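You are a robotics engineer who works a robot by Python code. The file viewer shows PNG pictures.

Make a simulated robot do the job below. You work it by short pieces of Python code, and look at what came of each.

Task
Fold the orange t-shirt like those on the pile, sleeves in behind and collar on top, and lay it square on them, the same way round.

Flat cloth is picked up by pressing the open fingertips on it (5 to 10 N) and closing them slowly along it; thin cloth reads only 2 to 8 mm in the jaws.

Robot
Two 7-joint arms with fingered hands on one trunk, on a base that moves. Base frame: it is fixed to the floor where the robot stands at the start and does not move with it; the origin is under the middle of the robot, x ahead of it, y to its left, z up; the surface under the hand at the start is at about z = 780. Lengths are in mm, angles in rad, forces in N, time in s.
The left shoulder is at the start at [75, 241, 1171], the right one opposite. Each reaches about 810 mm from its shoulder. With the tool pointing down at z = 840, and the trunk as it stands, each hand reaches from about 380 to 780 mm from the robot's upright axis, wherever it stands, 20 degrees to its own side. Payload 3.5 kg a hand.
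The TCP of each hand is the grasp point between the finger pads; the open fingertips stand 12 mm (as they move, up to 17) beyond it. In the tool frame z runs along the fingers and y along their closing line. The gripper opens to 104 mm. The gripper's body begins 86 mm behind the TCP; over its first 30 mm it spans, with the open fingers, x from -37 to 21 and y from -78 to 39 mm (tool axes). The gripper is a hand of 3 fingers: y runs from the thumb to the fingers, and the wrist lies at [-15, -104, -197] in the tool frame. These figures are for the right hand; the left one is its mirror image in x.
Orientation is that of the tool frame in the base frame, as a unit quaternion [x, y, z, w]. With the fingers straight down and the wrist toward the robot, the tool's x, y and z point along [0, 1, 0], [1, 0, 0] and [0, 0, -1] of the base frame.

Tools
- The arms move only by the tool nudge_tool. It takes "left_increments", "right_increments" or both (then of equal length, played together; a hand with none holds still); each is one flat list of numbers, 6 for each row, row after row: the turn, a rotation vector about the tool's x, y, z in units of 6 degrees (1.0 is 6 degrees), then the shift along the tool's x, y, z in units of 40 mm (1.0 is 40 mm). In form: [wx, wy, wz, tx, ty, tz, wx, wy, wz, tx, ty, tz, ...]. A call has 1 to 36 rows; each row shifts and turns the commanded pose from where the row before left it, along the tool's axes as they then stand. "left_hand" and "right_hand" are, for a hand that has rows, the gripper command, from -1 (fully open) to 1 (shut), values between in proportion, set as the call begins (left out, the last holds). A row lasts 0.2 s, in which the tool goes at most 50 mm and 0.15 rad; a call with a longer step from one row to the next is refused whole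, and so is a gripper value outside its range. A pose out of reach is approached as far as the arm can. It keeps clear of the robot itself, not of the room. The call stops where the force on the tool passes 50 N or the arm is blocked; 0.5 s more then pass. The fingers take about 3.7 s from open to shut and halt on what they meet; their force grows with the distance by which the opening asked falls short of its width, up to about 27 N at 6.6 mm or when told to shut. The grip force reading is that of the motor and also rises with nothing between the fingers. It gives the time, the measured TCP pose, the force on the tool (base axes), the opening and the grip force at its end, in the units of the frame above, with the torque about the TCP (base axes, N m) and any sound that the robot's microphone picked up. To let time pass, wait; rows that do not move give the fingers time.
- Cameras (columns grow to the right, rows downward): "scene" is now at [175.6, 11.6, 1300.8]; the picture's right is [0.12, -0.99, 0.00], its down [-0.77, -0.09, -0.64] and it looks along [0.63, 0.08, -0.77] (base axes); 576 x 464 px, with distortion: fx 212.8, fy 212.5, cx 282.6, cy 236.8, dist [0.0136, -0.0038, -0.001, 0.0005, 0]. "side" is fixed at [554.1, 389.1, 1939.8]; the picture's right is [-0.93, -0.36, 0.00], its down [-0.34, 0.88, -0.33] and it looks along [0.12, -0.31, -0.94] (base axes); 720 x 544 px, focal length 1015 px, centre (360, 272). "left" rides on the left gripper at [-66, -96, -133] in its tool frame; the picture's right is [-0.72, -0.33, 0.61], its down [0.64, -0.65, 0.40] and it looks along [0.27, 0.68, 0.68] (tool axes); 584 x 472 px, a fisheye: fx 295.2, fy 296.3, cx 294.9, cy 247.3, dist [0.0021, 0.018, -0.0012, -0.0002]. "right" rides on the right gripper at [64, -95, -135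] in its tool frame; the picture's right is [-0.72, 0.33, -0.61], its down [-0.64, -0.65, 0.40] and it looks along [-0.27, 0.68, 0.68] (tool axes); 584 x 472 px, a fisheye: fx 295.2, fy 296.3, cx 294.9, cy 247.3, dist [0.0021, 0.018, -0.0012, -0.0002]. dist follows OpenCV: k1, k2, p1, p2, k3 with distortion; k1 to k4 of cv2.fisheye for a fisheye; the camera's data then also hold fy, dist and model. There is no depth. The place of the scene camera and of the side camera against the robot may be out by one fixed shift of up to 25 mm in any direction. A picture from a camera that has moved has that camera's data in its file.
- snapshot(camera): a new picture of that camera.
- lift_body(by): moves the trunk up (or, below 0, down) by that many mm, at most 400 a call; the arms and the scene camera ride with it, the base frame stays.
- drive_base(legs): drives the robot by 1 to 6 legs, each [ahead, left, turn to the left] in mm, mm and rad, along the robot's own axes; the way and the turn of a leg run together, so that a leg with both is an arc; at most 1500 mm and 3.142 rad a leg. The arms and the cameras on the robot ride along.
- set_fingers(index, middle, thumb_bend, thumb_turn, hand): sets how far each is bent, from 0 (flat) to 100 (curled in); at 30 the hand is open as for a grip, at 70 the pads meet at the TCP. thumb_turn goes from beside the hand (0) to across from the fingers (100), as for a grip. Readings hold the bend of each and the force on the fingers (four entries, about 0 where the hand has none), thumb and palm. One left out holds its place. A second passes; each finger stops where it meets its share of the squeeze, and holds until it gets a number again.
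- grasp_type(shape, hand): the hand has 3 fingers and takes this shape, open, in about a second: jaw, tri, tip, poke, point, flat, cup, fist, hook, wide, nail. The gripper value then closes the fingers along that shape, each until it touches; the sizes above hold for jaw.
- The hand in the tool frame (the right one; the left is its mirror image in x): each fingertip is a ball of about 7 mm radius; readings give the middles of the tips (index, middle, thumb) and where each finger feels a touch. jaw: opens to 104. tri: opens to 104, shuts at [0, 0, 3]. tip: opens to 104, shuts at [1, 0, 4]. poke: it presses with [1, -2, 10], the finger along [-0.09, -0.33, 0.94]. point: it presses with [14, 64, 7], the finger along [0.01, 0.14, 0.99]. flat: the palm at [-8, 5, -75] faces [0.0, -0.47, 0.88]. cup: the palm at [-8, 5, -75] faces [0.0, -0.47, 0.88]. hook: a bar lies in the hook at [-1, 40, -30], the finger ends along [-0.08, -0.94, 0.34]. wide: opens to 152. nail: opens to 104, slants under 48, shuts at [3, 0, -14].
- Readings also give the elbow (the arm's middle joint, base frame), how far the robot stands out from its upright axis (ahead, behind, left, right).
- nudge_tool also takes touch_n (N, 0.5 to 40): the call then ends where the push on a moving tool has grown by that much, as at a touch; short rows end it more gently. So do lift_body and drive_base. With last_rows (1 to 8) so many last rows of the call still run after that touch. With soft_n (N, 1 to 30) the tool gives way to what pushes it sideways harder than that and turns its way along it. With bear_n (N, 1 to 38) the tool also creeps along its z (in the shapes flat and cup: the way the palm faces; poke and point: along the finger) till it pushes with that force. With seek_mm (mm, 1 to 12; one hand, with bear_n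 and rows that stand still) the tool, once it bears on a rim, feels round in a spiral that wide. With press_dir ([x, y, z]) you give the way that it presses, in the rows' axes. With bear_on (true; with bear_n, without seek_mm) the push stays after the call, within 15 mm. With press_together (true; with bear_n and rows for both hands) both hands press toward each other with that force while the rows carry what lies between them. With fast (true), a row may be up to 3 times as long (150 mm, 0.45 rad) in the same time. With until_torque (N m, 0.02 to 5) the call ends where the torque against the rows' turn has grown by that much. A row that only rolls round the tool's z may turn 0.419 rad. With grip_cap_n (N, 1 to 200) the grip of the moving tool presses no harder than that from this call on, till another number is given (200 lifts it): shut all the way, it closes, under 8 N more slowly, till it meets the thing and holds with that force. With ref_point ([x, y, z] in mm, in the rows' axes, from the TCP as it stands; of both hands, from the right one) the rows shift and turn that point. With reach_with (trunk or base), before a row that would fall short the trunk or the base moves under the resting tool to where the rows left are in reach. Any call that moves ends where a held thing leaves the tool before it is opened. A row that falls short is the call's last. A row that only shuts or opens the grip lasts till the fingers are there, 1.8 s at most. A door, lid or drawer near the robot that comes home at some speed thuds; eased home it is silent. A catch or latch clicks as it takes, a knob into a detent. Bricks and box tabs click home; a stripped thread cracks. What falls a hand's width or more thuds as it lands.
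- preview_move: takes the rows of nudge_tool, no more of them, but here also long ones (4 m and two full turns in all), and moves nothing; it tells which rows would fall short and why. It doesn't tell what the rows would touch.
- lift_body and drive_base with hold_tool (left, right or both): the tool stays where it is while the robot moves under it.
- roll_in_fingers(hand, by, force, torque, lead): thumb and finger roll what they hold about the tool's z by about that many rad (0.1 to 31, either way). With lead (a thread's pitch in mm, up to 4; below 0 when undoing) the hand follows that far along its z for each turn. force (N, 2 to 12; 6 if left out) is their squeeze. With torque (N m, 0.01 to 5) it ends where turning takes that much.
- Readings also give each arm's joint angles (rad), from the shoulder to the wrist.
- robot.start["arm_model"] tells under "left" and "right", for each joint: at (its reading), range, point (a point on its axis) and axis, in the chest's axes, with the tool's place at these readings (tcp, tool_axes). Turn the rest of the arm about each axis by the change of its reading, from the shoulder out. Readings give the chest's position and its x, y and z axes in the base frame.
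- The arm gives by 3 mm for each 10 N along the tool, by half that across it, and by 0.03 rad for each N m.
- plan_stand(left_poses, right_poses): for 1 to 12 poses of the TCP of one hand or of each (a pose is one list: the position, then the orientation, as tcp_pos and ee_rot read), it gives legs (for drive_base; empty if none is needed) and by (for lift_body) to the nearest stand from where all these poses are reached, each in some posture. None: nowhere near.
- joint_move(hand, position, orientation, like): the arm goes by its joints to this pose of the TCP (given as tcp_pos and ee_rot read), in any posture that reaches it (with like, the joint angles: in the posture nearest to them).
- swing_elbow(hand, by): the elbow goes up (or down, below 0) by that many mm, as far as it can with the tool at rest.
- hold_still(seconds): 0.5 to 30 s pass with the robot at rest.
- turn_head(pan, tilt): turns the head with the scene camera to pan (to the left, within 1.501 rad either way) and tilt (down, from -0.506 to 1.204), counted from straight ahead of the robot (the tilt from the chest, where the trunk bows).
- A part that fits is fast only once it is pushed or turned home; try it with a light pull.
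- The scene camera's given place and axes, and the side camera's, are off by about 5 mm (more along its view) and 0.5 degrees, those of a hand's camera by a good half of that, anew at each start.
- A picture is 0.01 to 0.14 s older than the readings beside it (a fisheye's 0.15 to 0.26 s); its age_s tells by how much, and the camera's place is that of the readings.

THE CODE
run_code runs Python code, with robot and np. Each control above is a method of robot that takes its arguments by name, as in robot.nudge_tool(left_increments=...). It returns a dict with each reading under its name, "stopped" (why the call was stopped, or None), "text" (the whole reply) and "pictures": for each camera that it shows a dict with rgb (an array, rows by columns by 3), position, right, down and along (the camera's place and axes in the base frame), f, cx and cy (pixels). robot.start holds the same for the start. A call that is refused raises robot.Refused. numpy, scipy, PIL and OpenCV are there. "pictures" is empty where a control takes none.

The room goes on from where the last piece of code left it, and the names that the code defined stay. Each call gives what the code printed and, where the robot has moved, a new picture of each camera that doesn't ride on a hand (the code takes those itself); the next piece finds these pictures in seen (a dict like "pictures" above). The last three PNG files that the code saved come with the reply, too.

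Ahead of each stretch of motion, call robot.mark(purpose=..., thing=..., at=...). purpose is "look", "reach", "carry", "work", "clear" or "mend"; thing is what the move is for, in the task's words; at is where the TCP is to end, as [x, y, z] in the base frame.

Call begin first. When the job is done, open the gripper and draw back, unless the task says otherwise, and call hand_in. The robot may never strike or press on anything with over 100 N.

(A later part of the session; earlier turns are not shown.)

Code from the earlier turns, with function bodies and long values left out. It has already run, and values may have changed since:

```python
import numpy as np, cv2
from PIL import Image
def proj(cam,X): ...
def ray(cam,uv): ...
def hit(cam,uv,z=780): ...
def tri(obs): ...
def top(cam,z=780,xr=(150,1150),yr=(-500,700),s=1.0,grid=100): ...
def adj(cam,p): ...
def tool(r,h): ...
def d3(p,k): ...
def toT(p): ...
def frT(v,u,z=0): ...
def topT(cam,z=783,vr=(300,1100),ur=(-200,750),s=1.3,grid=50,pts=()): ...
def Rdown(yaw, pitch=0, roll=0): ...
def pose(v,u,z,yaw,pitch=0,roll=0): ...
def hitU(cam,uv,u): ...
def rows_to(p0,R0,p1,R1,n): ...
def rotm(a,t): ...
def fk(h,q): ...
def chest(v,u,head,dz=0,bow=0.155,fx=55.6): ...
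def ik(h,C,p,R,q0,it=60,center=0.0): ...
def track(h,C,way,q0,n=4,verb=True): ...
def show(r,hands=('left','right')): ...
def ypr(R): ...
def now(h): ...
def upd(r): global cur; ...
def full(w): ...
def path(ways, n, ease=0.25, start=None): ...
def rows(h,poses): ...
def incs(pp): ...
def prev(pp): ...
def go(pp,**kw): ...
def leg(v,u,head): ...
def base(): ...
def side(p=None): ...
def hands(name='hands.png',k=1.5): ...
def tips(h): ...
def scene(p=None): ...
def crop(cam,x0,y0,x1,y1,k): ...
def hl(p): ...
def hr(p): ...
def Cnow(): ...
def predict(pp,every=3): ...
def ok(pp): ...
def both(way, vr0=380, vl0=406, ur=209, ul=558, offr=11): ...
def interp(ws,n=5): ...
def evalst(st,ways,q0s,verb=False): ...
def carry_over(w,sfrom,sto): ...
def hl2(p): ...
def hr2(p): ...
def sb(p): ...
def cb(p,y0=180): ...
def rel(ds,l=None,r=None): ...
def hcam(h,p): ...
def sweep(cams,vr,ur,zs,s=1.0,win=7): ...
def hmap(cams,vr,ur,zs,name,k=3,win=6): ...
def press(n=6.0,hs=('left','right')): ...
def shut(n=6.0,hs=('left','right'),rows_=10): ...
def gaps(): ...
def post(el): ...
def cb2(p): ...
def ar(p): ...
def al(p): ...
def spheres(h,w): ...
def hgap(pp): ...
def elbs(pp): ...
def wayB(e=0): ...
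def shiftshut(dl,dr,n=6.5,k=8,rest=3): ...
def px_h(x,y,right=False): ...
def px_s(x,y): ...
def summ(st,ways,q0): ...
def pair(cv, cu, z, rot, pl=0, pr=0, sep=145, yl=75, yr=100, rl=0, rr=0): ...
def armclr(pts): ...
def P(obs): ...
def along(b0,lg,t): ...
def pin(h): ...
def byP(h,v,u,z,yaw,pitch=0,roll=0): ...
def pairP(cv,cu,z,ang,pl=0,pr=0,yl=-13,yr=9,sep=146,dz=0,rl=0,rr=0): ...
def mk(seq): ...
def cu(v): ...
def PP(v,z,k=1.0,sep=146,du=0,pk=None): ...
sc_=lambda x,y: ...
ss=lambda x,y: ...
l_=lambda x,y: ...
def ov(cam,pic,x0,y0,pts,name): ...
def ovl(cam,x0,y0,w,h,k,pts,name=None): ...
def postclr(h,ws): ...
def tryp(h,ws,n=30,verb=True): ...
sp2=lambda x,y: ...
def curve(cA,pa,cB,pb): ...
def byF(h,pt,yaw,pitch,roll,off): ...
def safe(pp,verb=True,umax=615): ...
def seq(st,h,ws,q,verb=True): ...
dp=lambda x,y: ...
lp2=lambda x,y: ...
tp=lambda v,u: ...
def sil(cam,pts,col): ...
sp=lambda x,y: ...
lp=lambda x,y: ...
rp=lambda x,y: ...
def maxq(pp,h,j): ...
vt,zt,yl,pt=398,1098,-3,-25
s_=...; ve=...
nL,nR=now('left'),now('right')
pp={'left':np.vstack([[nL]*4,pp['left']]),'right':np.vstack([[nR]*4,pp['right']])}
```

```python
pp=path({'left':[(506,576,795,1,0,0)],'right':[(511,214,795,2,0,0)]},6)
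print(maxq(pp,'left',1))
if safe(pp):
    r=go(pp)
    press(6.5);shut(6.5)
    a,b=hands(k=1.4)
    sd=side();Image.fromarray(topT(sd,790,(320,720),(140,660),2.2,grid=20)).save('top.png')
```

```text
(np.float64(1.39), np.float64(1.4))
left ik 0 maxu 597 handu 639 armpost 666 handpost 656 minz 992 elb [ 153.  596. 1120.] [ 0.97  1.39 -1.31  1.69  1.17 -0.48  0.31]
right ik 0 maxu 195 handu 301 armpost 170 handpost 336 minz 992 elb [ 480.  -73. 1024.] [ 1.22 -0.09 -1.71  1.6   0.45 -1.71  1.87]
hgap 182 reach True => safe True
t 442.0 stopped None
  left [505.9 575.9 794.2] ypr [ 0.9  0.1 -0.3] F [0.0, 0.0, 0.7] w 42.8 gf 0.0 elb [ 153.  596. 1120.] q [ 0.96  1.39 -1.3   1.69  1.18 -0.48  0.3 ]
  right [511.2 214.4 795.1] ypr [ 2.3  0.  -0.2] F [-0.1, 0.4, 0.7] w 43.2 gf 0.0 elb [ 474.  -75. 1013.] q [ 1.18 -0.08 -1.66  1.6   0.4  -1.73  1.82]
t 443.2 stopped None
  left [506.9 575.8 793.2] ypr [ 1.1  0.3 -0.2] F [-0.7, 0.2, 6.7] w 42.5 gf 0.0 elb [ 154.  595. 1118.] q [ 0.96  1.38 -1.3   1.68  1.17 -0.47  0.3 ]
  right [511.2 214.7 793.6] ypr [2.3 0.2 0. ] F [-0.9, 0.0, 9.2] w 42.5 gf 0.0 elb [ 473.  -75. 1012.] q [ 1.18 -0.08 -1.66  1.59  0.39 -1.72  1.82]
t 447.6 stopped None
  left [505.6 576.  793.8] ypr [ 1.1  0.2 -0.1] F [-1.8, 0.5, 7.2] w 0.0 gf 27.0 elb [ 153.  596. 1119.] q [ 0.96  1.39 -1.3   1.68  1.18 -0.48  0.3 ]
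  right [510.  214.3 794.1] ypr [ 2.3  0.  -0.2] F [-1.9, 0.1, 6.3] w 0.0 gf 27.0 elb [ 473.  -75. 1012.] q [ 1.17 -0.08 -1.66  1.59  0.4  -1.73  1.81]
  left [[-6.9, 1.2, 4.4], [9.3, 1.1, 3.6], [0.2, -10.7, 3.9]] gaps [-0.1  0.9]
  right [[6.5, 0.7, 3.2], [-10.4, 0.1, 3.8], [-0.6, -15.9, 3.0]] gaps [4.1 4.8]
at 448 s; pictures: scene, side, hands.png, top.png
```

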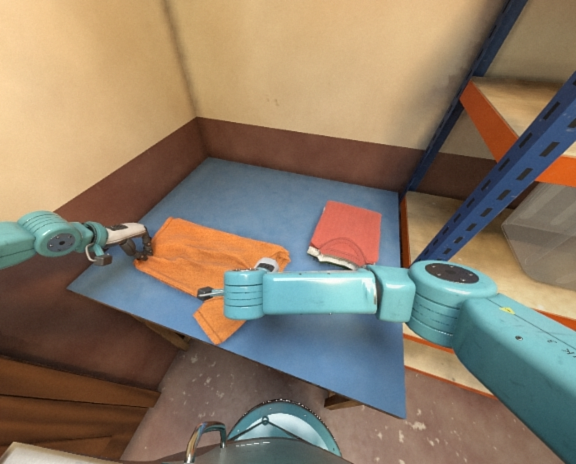

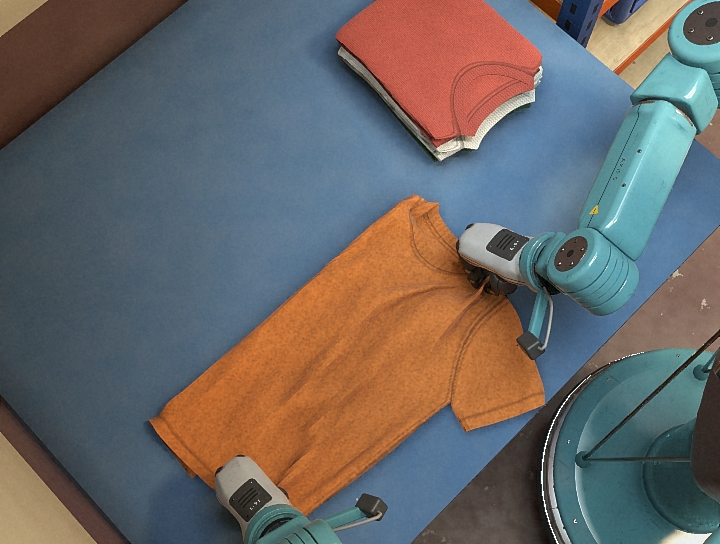

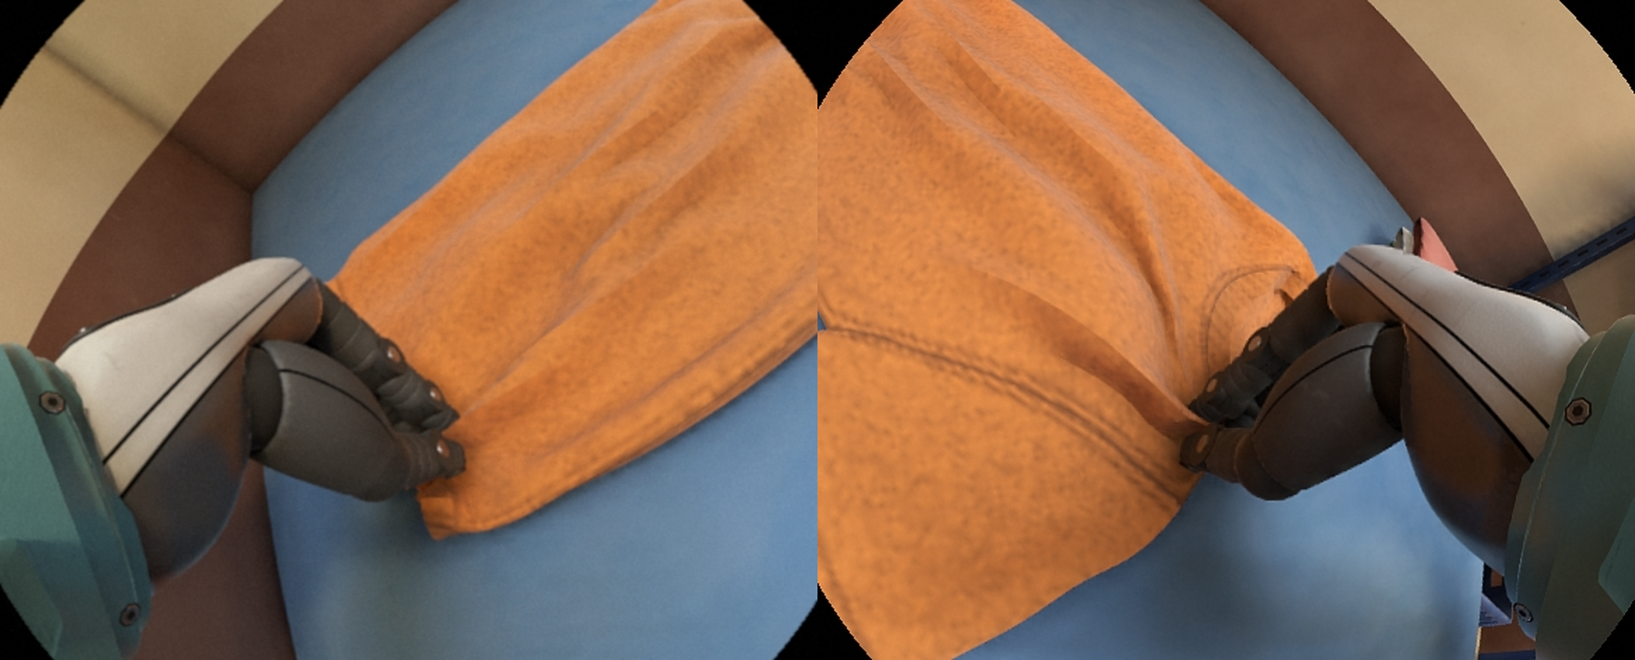

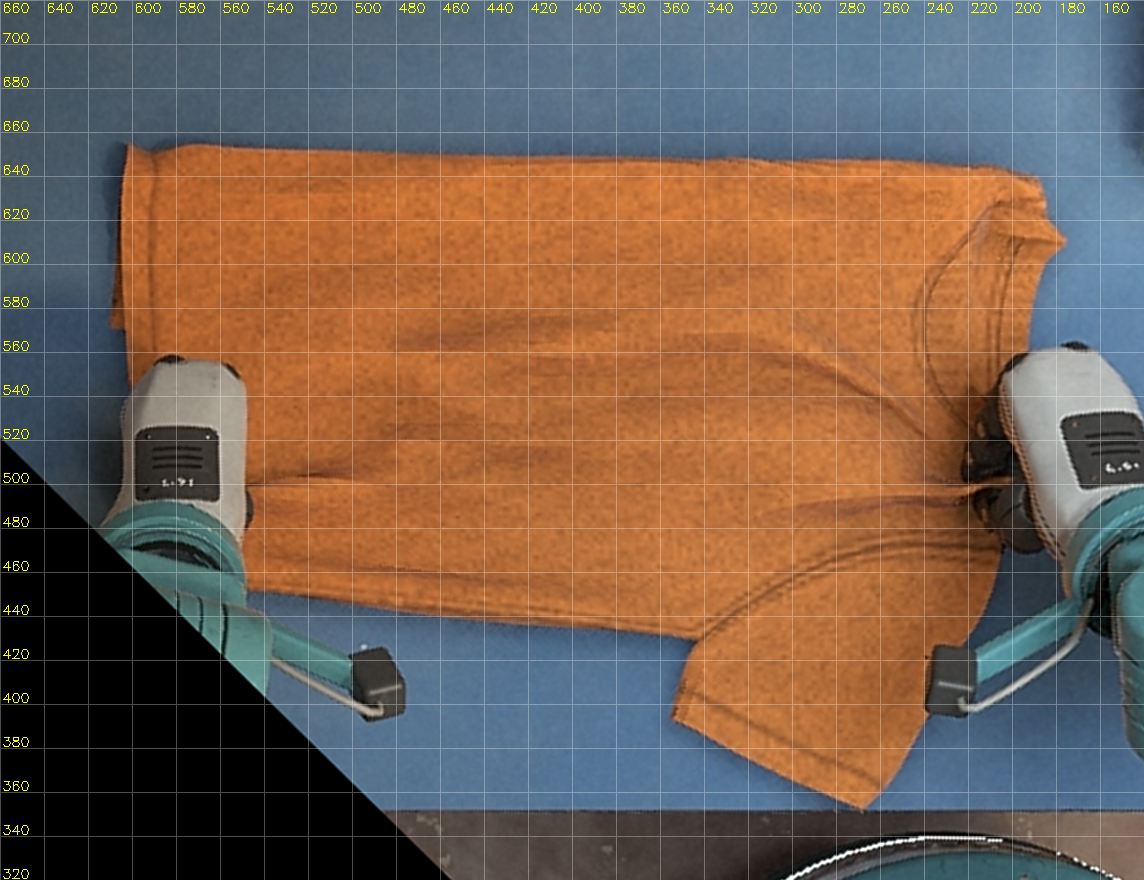

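```python
pp=path({'left':[(518,577,830,1,2,0),(572,578,892,1,5,0),(638,578,958,1,6,0)],
         'right':[(520,213,830,2,2,0),(572,213,890,3,5,0),(638,213,955,3,6,0)]},16)
print(maxq(pp,'left',1))
if safe(pp):
    robot.mark(purpose='work',thing='orange t-shirt',at=[float(x) for x in frT(638,213,955)])
    r=go(pp);gaps()
    a,b=hands(k=1.4);CL,CR=hcam('left',a),hcam('right',b)
    sd=side();Image.fromarray(topT(sd,790,(400,760),(140,660),2.2,grid=20)).save('top.png')
    sc=scene();ovl(sc,110,150,220,160,5.5,[],'s.png')
```

```text
(np.float64(1.14), np.float64(1.42))
left ik 0 maxu 597 handu 641 armpost 666 handpost 633 minz 995 elb [ 234.  582. 1126.] [ 1.34  1.14 -1.11  1.44  1.33 -0.9   0.11]
right ik 0 maxu 195 handu 301 armpost 143 handpost 303 minz 995 elb [ 517.  -87. 1107.] [ 1.5  -0.02 -1.41  1.5   0.57 -1.72  1.51]
hgap 182 reach True => safe True
t 451.2 stopped None
  left [639.3 577.6 954.3] ypr [0.9 5.8 0.1] F [0.0, 0.1, -0.4] w 0.0 gf 27.0 elb [ 236.  581. 1122.] q [ 1.31  1.13 -1.09  1.44  1.31 -0.91  0.11]
  right [638.9 212.1 952.4] ypr [2.8 6.  0.3] F [0.0, 0.6, -0.3] w 0.0 gf 27.3 elb [ 520.  -89. 1114.] q [ 1.53 -0.01 -1.45  1.51  0.61 -1.69  1.55]
  left [[-7.2, 1.8, 3.8], [9.3, 1.1, 3.6], [0.2, -10.7, 3.9]] gaps [0.5 0.9]
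  right [[6.5, 0.7, 3.2], [-11.8, 0.0, 4.7], [-0.5, -13.7, 3.4]] gaps [2.  3.8]
at 452 s; pictures: scene, side, hands.png, top.png, s.png
```

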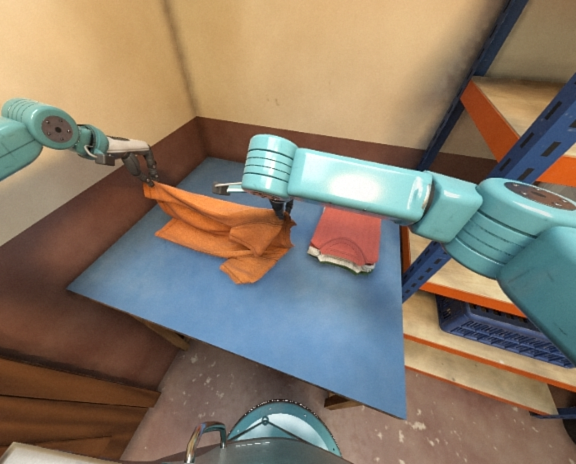

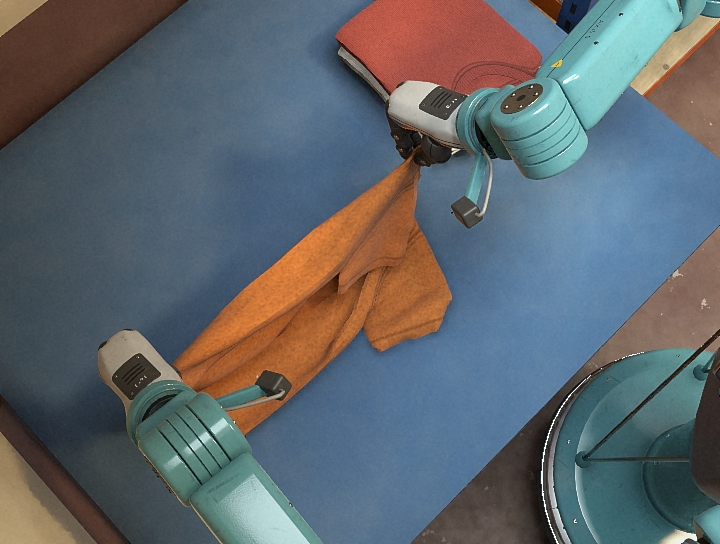

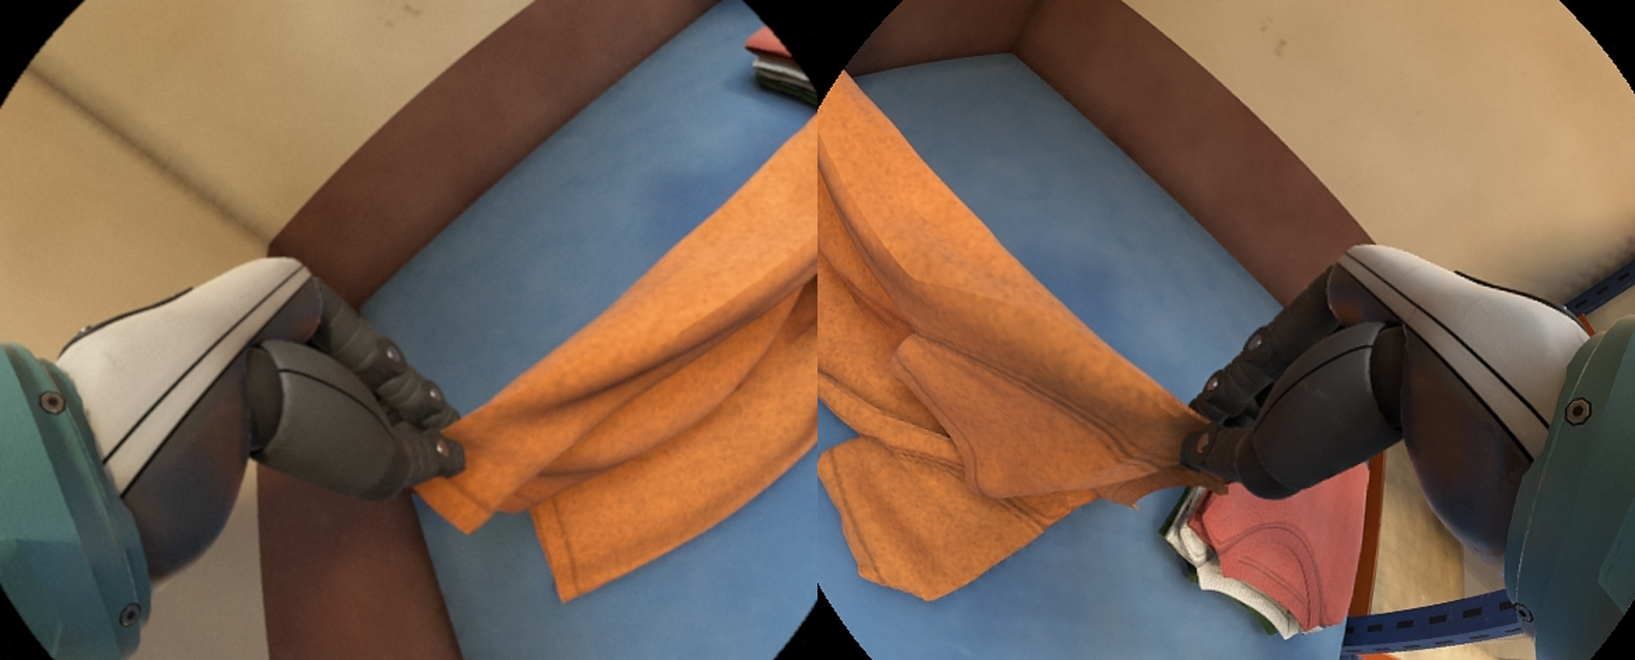

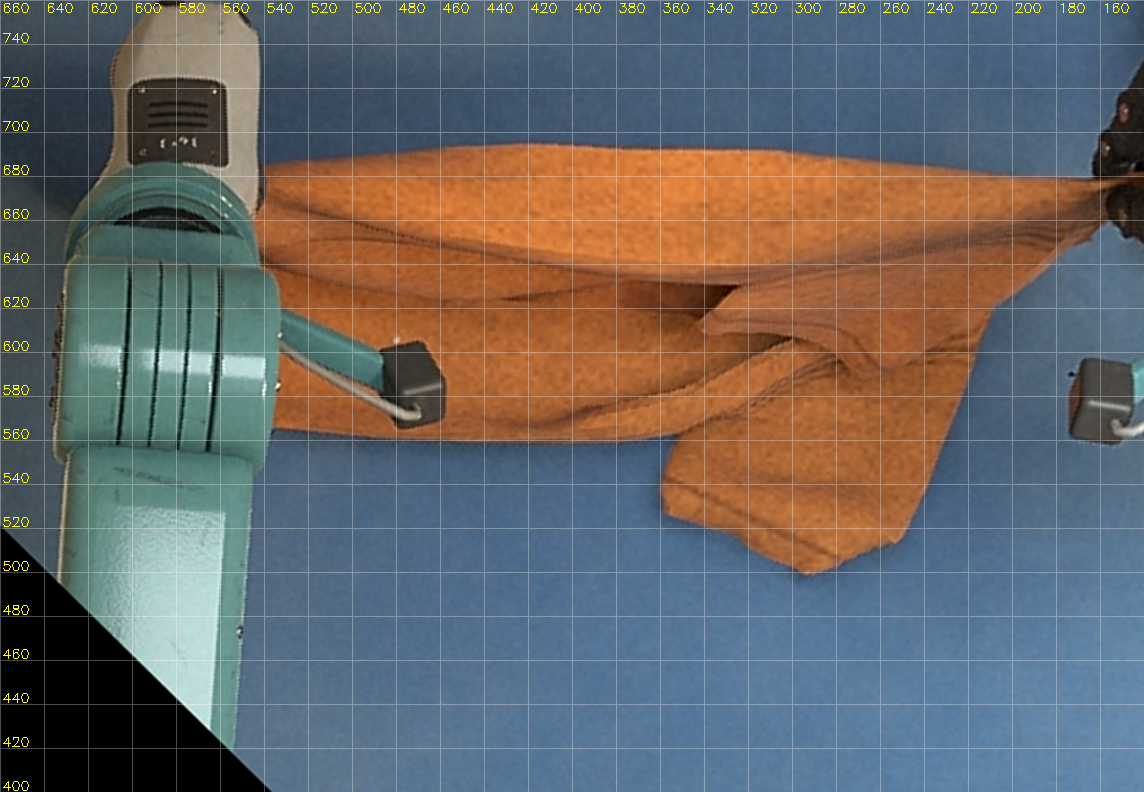

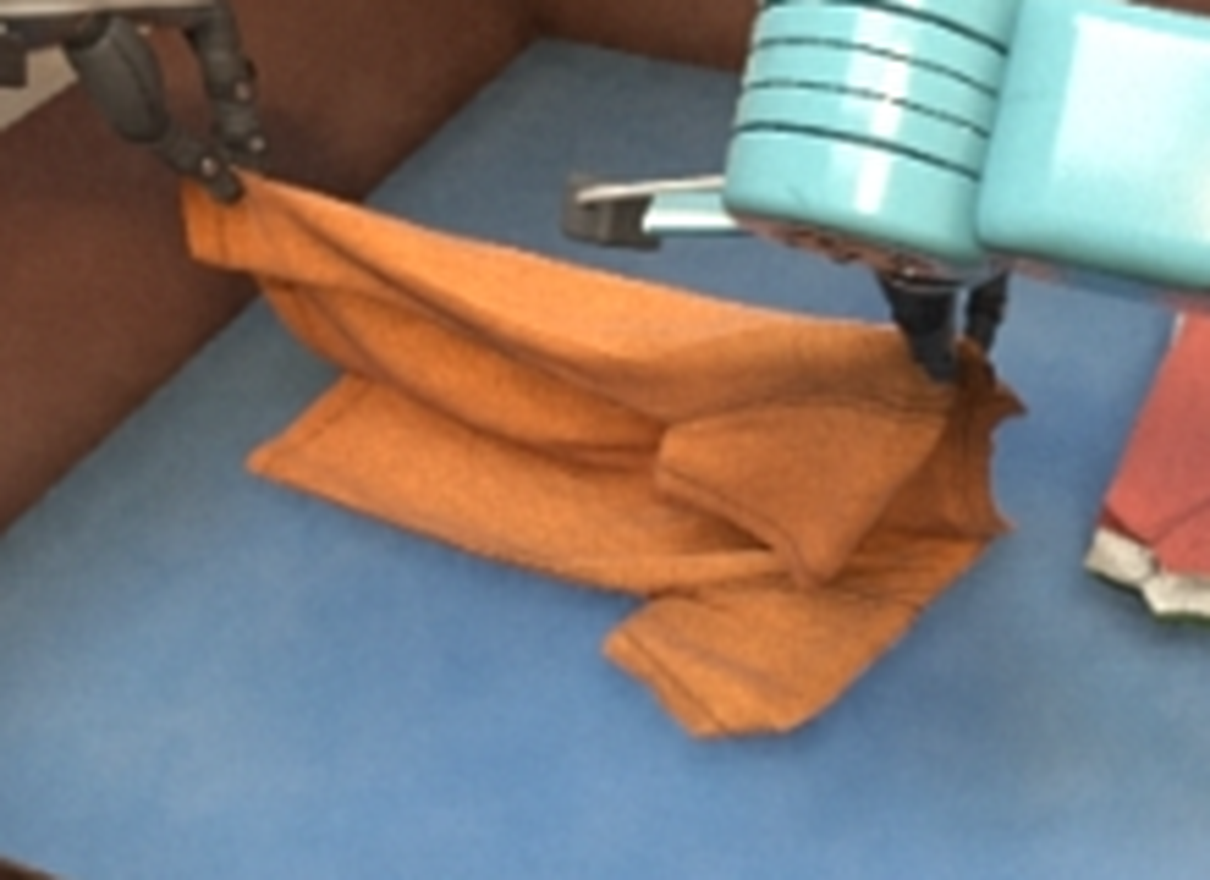

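```python
sp=lambda x,y:(110+x/5.5-.5,150+y/5.5-.5)
tp_=lambda x,y:proj(sd,frT(760-y/2.2,660-x/2.2,790))[0]
print('A cuff top',P([(sc,sp(815,585)),(CR,px_h(992,497,True)),(sd,tp_(880,378))]))
print('A cuff low',P([(sc,sp(660,470)),(CR,px_h(893,360,True)),(sd,tp_(700,328))]))
print('A armpit',P([(sc,sp(675,428)),(CR,px_h(915,333,True)),(sd,tp_(738,287))]))
print('A hem corner',P([(sc,sp(192,260)),(CL,px_h(470,533))]))
print('collar tips',P([(sc,sp(1027,410)),(CR,px_h(1226,491,True))]),P([(sc,sp(1013,527)),(CR,px_h(1138,508,True))]))
print('B hem corner',P([(sc,sp(247,466)),(CL,px_h(562,602))]))
ovl(CR,20,200,320,250,4,[],'r.png');ovl(CL,270,150,314,300,4,[],'l.png');
```

```text
A cuff top (array([586., 264., 813.]), array([1.2, 4.4, 3.7]))
A cuff low (array([598., 353., 852.]), array([4. , 1.2, 3.3]))
A armpit (array([607., 344., 880.]), array([3.1, 1.7, 1.6]))
A hem corner (array([602., 590., 923.]), array([0.4, 0.4]))
collar tips (array([635., 176., 920.]), array([1.5, 1.5])) (array([642., 180., 826.]), array([0.6, 0.6]))
B hem corner (array([576., 612., 788.]), array([0.9, 0.9]))
at 452 s; pictures: r.png, l.png
```

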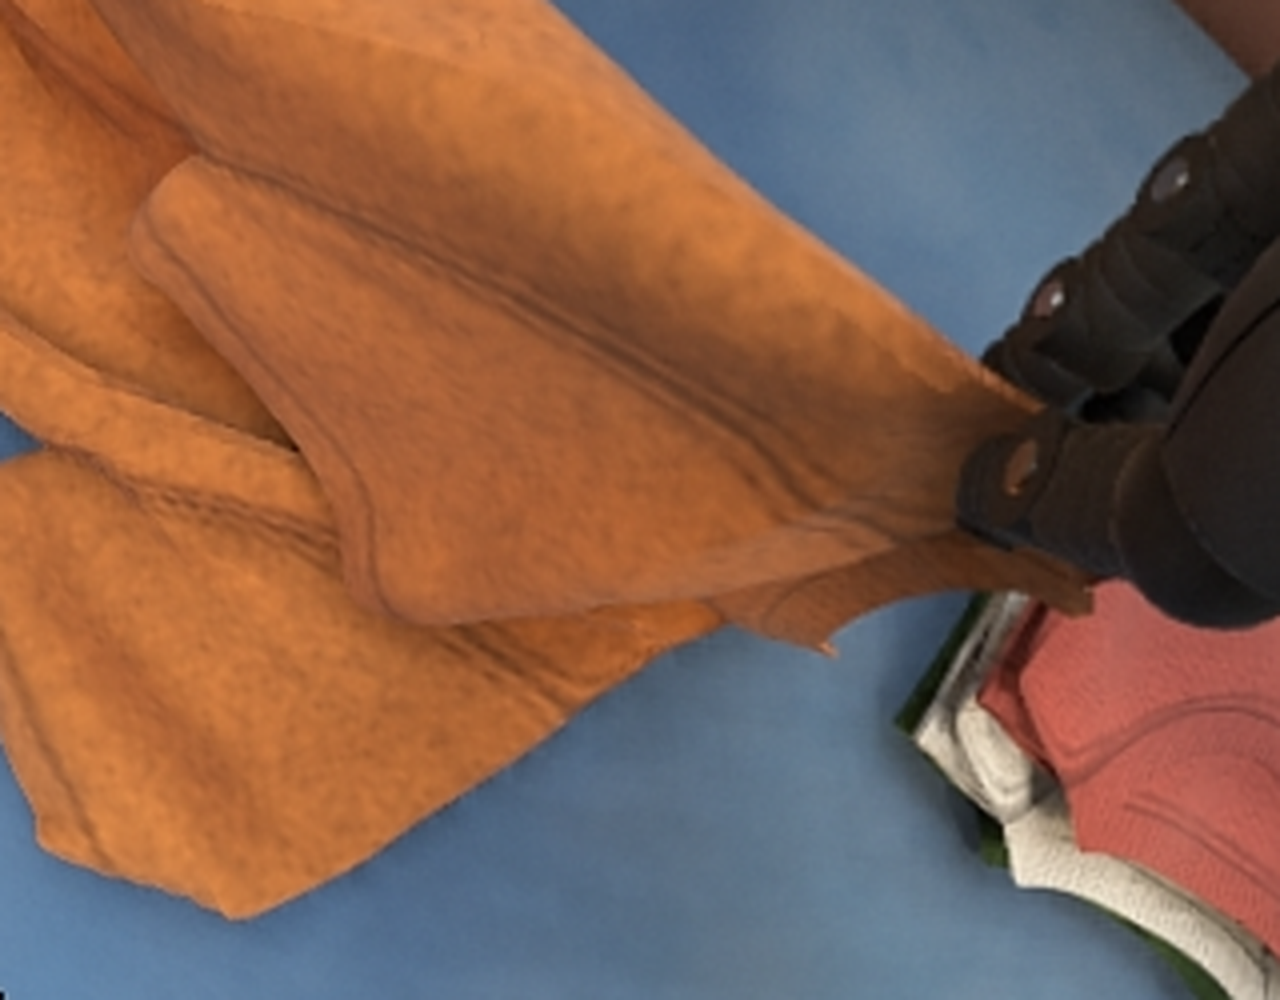

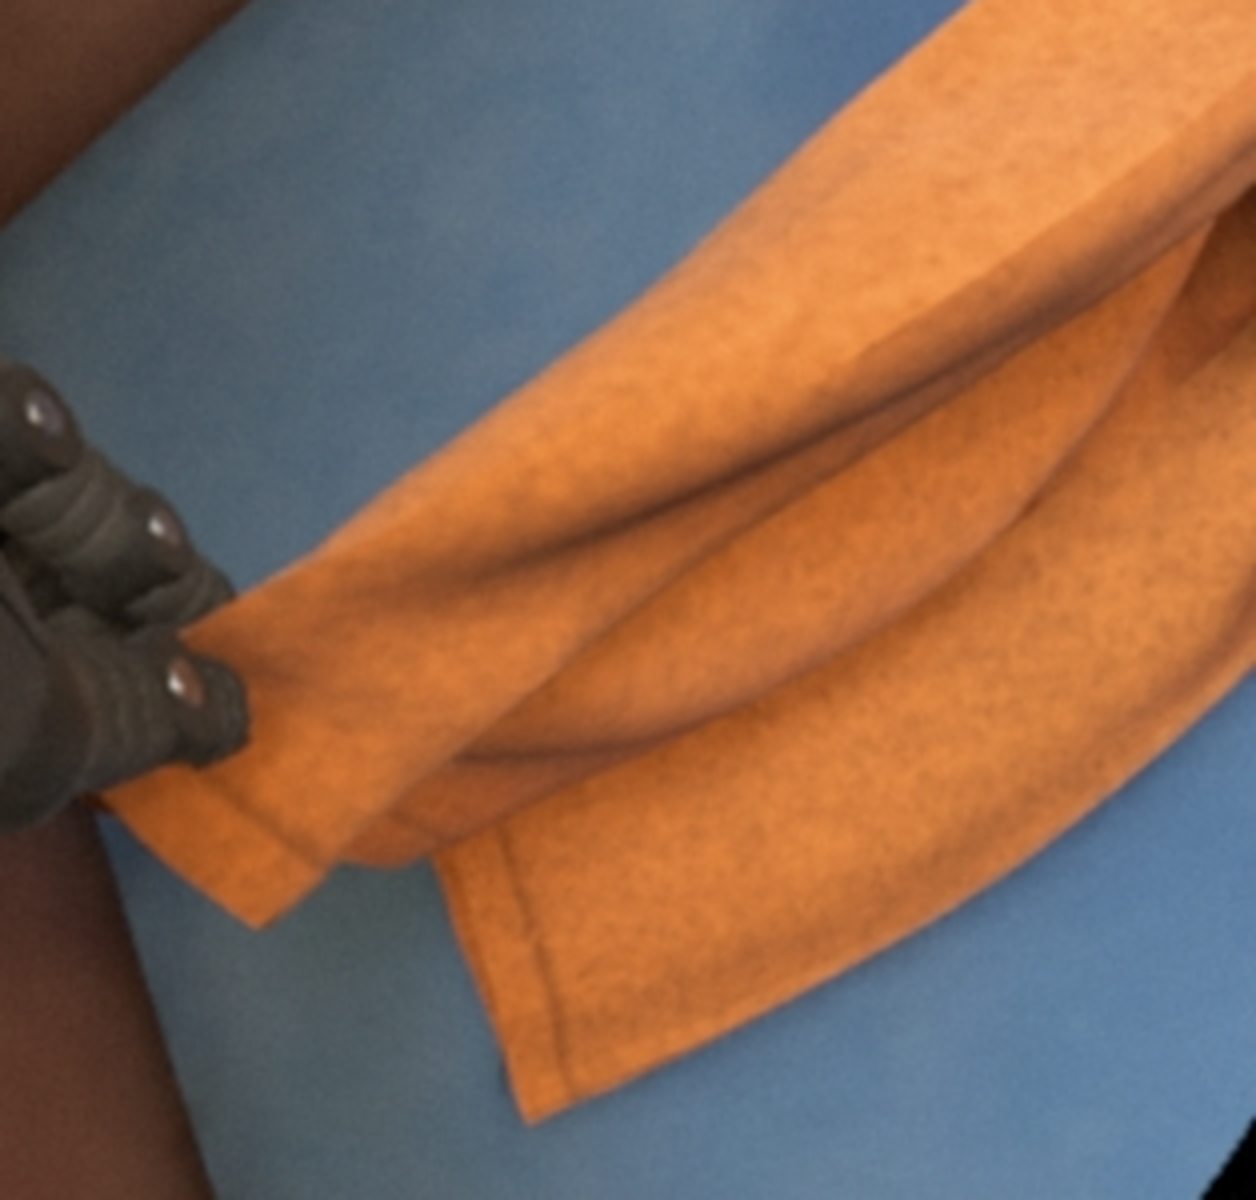

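```python
W=[(655,928,20),(628,898,28),(594,862,32),(556,828,34),(520,812,32)]
pp=path({'left':[(v,580,z,2,p,0) for v,z,p in W],'right':[(v,210,z+2,5,p*0.9,0) for v,z,p in W]},20)
print(maxq(pp,'left',1),maxq(pp,'right',5));prev(pp)
if safe(pp):
    robot.mark(purpose='work',thing='orange t-shirt',at=[float(x) for x in frT(488,210,806)])
    r=go(pp);gaps()
    a,b=hands(k=1.4);CL,CR=hcam('left',a),hcam('right',b)
    sd=side();Image.fromarray(topT(sd,795,(400,760),(140,660),2.2,grid=20)).save('top.png')
    sc=scene();ovl(sc,110,180,220,160,5.5,[],'s.png')
```

```text
(np.float64(1.11), np.float64(1.28)) (np.float64(-1.92), np.float64(-1.63))
left_increments max step 17.0 mm 3.5 deg
right_increments max step 17.2 mm 3.0 deg
every row is in reach
left ik 0 maxu 590 handu 640 armpost 666 handpost 632 minz 924 elb [  71.  558. 1034.] [-0.22  1.11 -0.06  1.72  0.19 -0.02  0.86]
right ik 0 maxu 189 handu 296 armpost 136 handpost 298 minz 936 elb [ 465.  -58. 1011.] [ 1.19 -0.15 -1.96  1.65 -0.01 -1.92  2.  ]
hgap 189 reach True => safe True
t 456.0 stopped None
  left [520.1 579.7 811.6] ypr [ 2.  32.1  0.1] F [2.0, 0.7, -0.1] w 0.0 gf 26.7 elb [  71.  557. 1033.] q [-0.22  1.11 -0.05  1.72  0.24 -0.02  0.81]
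  right [520.8 209.4 813.7] ypr [ 4.8 29.  -0.2] F [-0.3, 1.4, 0.4] w 0.0 gf 26.6 elb [409. -91. 937.] q [ 0.84 -0.07 -1.63  1.65 -0.47 -1.83  1.6 ]
  left [[-6.5, 1.9, 4.8], [10.5, 0.0, 2.7], [1.1, -11.6, 4.0]] gaps [1.5 1. ]
  right [[6.1, 0.5, 3.8], [-11.8, 0.0, 4.7], [-0.5, -13.7, 3.4]] gaps [1.7 3.8]
at 458 s; pictures: scene, side, hands.png, top.png, s.png
```

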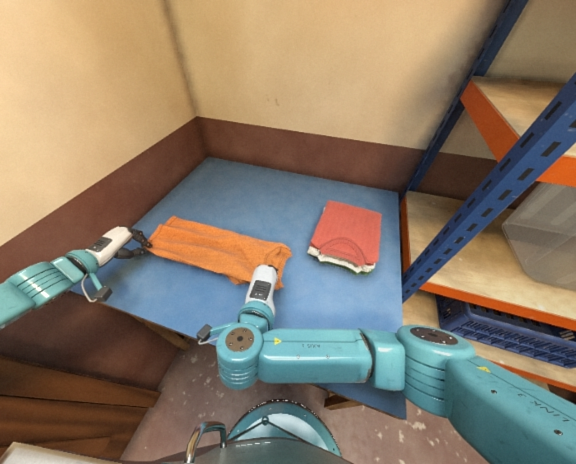

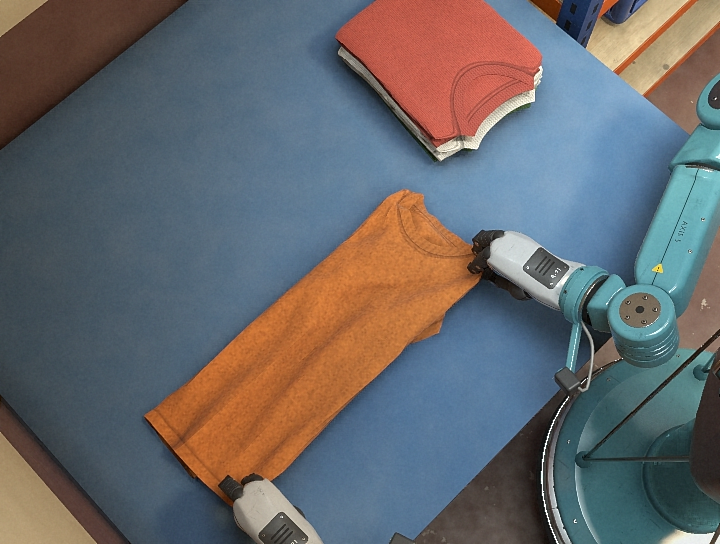

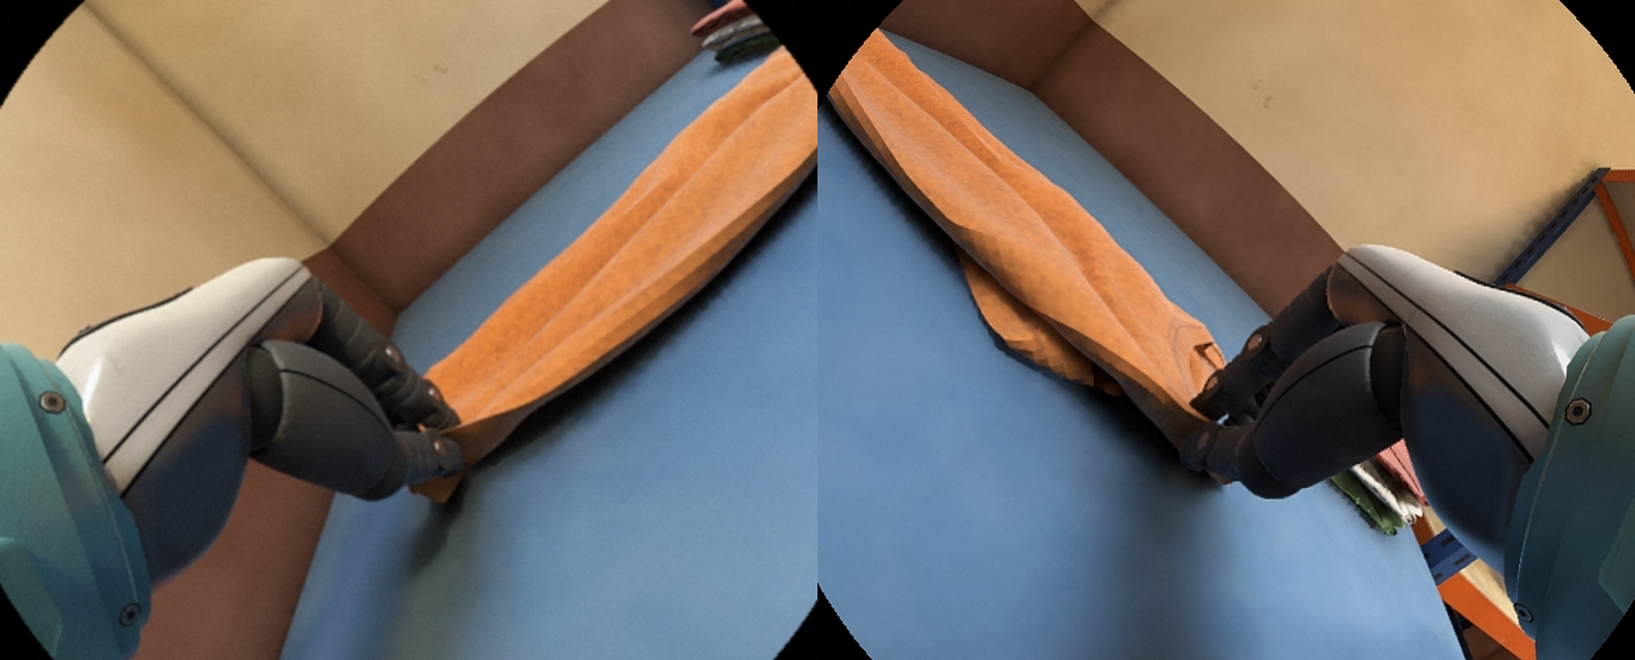

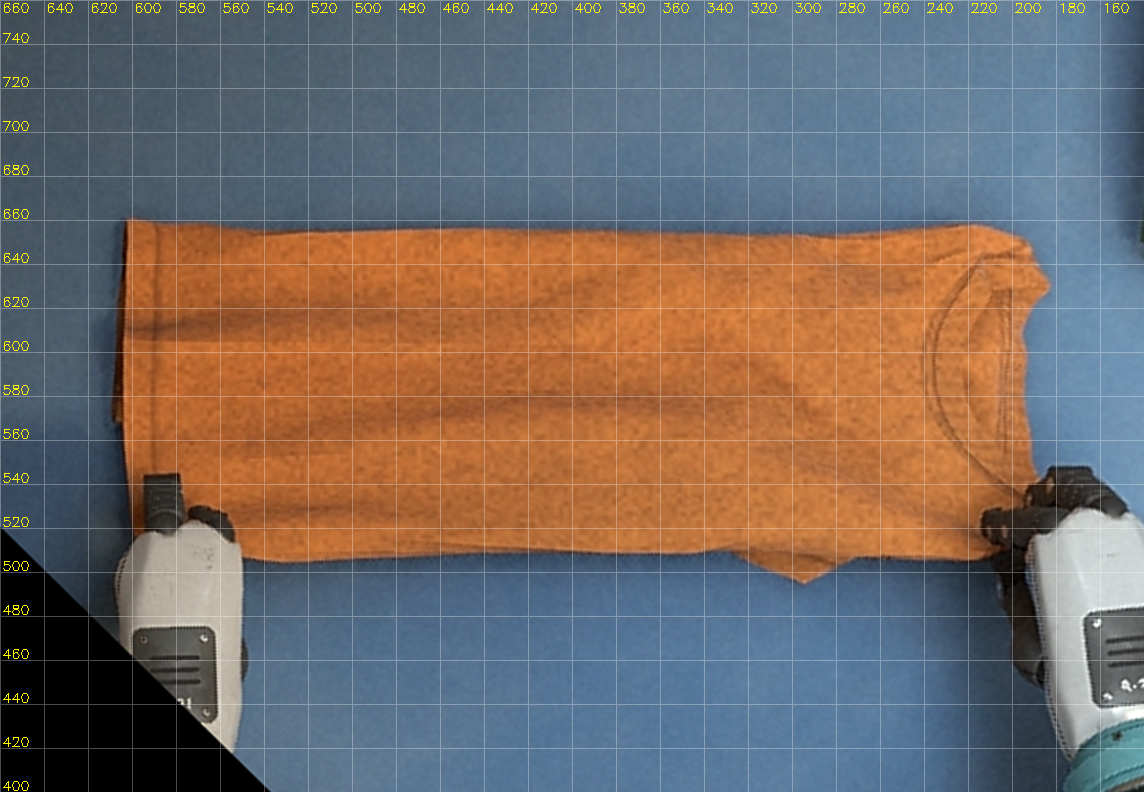

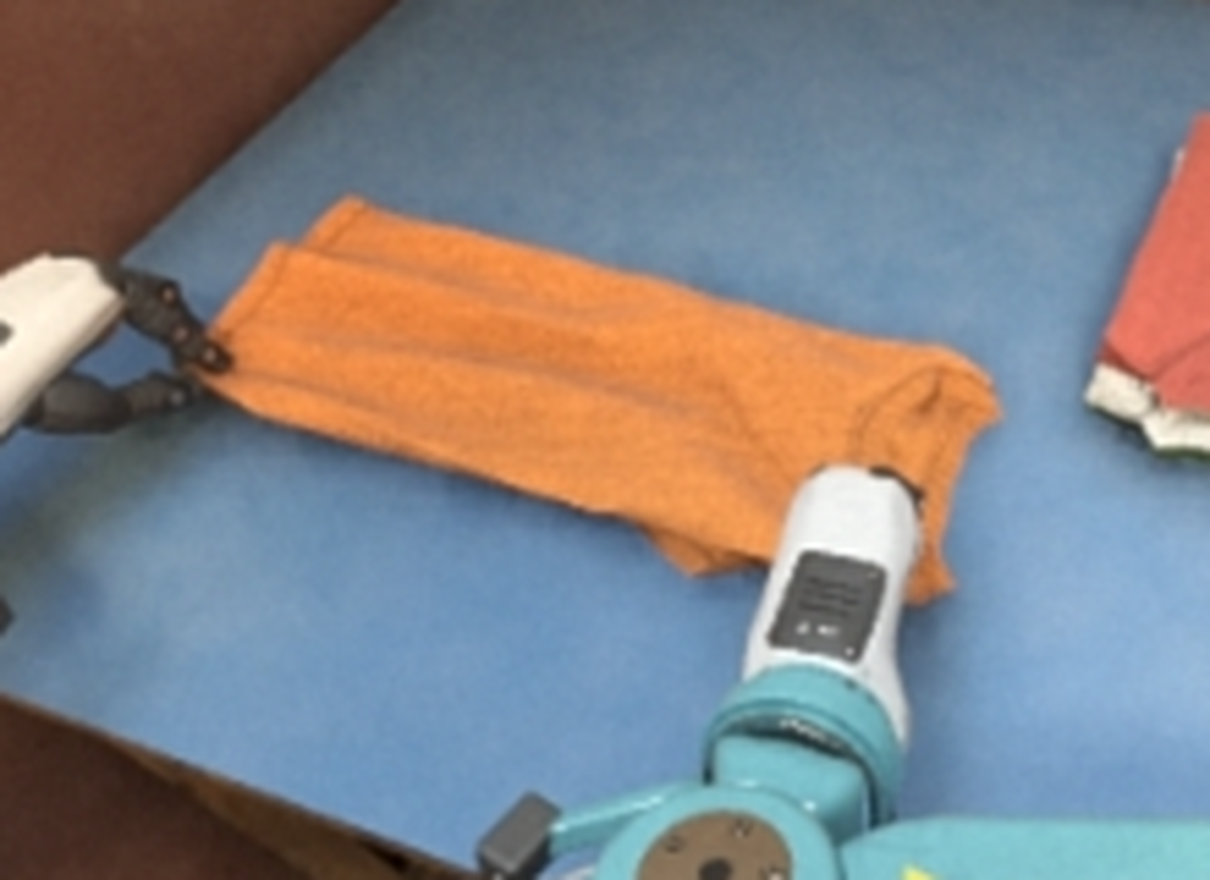

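```python
pp=path({'left':[(505,580,804,2,30,0),(490,580,803,2,27,0)],'right':[(505,210,808,6,27,0),(489,210,807,8,24,0)]},6)
prev(pp)
if safe(pp):
    r=go(pp);gaps()
    a,b=hands(k=1.4);CL,CR=hcam('left',a),hcam('right',b)
    sd=side();Image.fromarray(topT(sd,795,(400,760),(140,660),2.2,grid=20)).save('top.png')
    sc=scene();ovl(sc,110,180,220,160,5.5,[],'s.png')
```

```text
left_increments max step 6.9 mm 1.3 deg
right_increments max step 6.7 mm 1.6 deg
every row is in reach
left ik 0 maxu 589 handu 639 armpost 666 handpost 683 minz 921 elb [  58.  565. 1057.] [-0.38  1.18  0.03  1.78  0.27 -0.05  0.84]
right ik 0 maxu 179 handu 287 armpost 247 handpost 340 minz 931 elb [403. -96. 931.] [ 0.8  -0.06 -1.64  1.73 -0.42 -1.84  1.57]
hgap 196 reach True => safe True
t 460.9 stopped None
  left [490.  579.8 803.6] ypr [ 2.1 26.9 -0.1] F [1.6, 0.4, -0.1] w 0.0 gf 27.1 elb [  58.  564. 1057.] q [-0.38  1.18  0.04  1.78  0.27 -0.05  0.84]
  right [488.3 209.9 806.6] ypr [ 8.2 23.9  0.2] F [0.6, 0.7, 0.6] w 0.0 gf 26.7 elb [ 380. -101.  915.] q [ 0.7  -0.06 -1.55  1.73 -0.53 -1.78  1.47]
  left [[-6.5, 1.9, 4.8], [10.5, 0.0, 2.7], [1.3, -9.6, 3.6]] gaps [-0.1 -0.7]
  right [[6.1, 0.5, 3.8], [-11.8, 0.0, 4.7], [-0.5, -13.7, 3.4]] gaps [1.7 3.8]
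at 461 s; pictures: scene, side, hands.png, top.png, s.png
```

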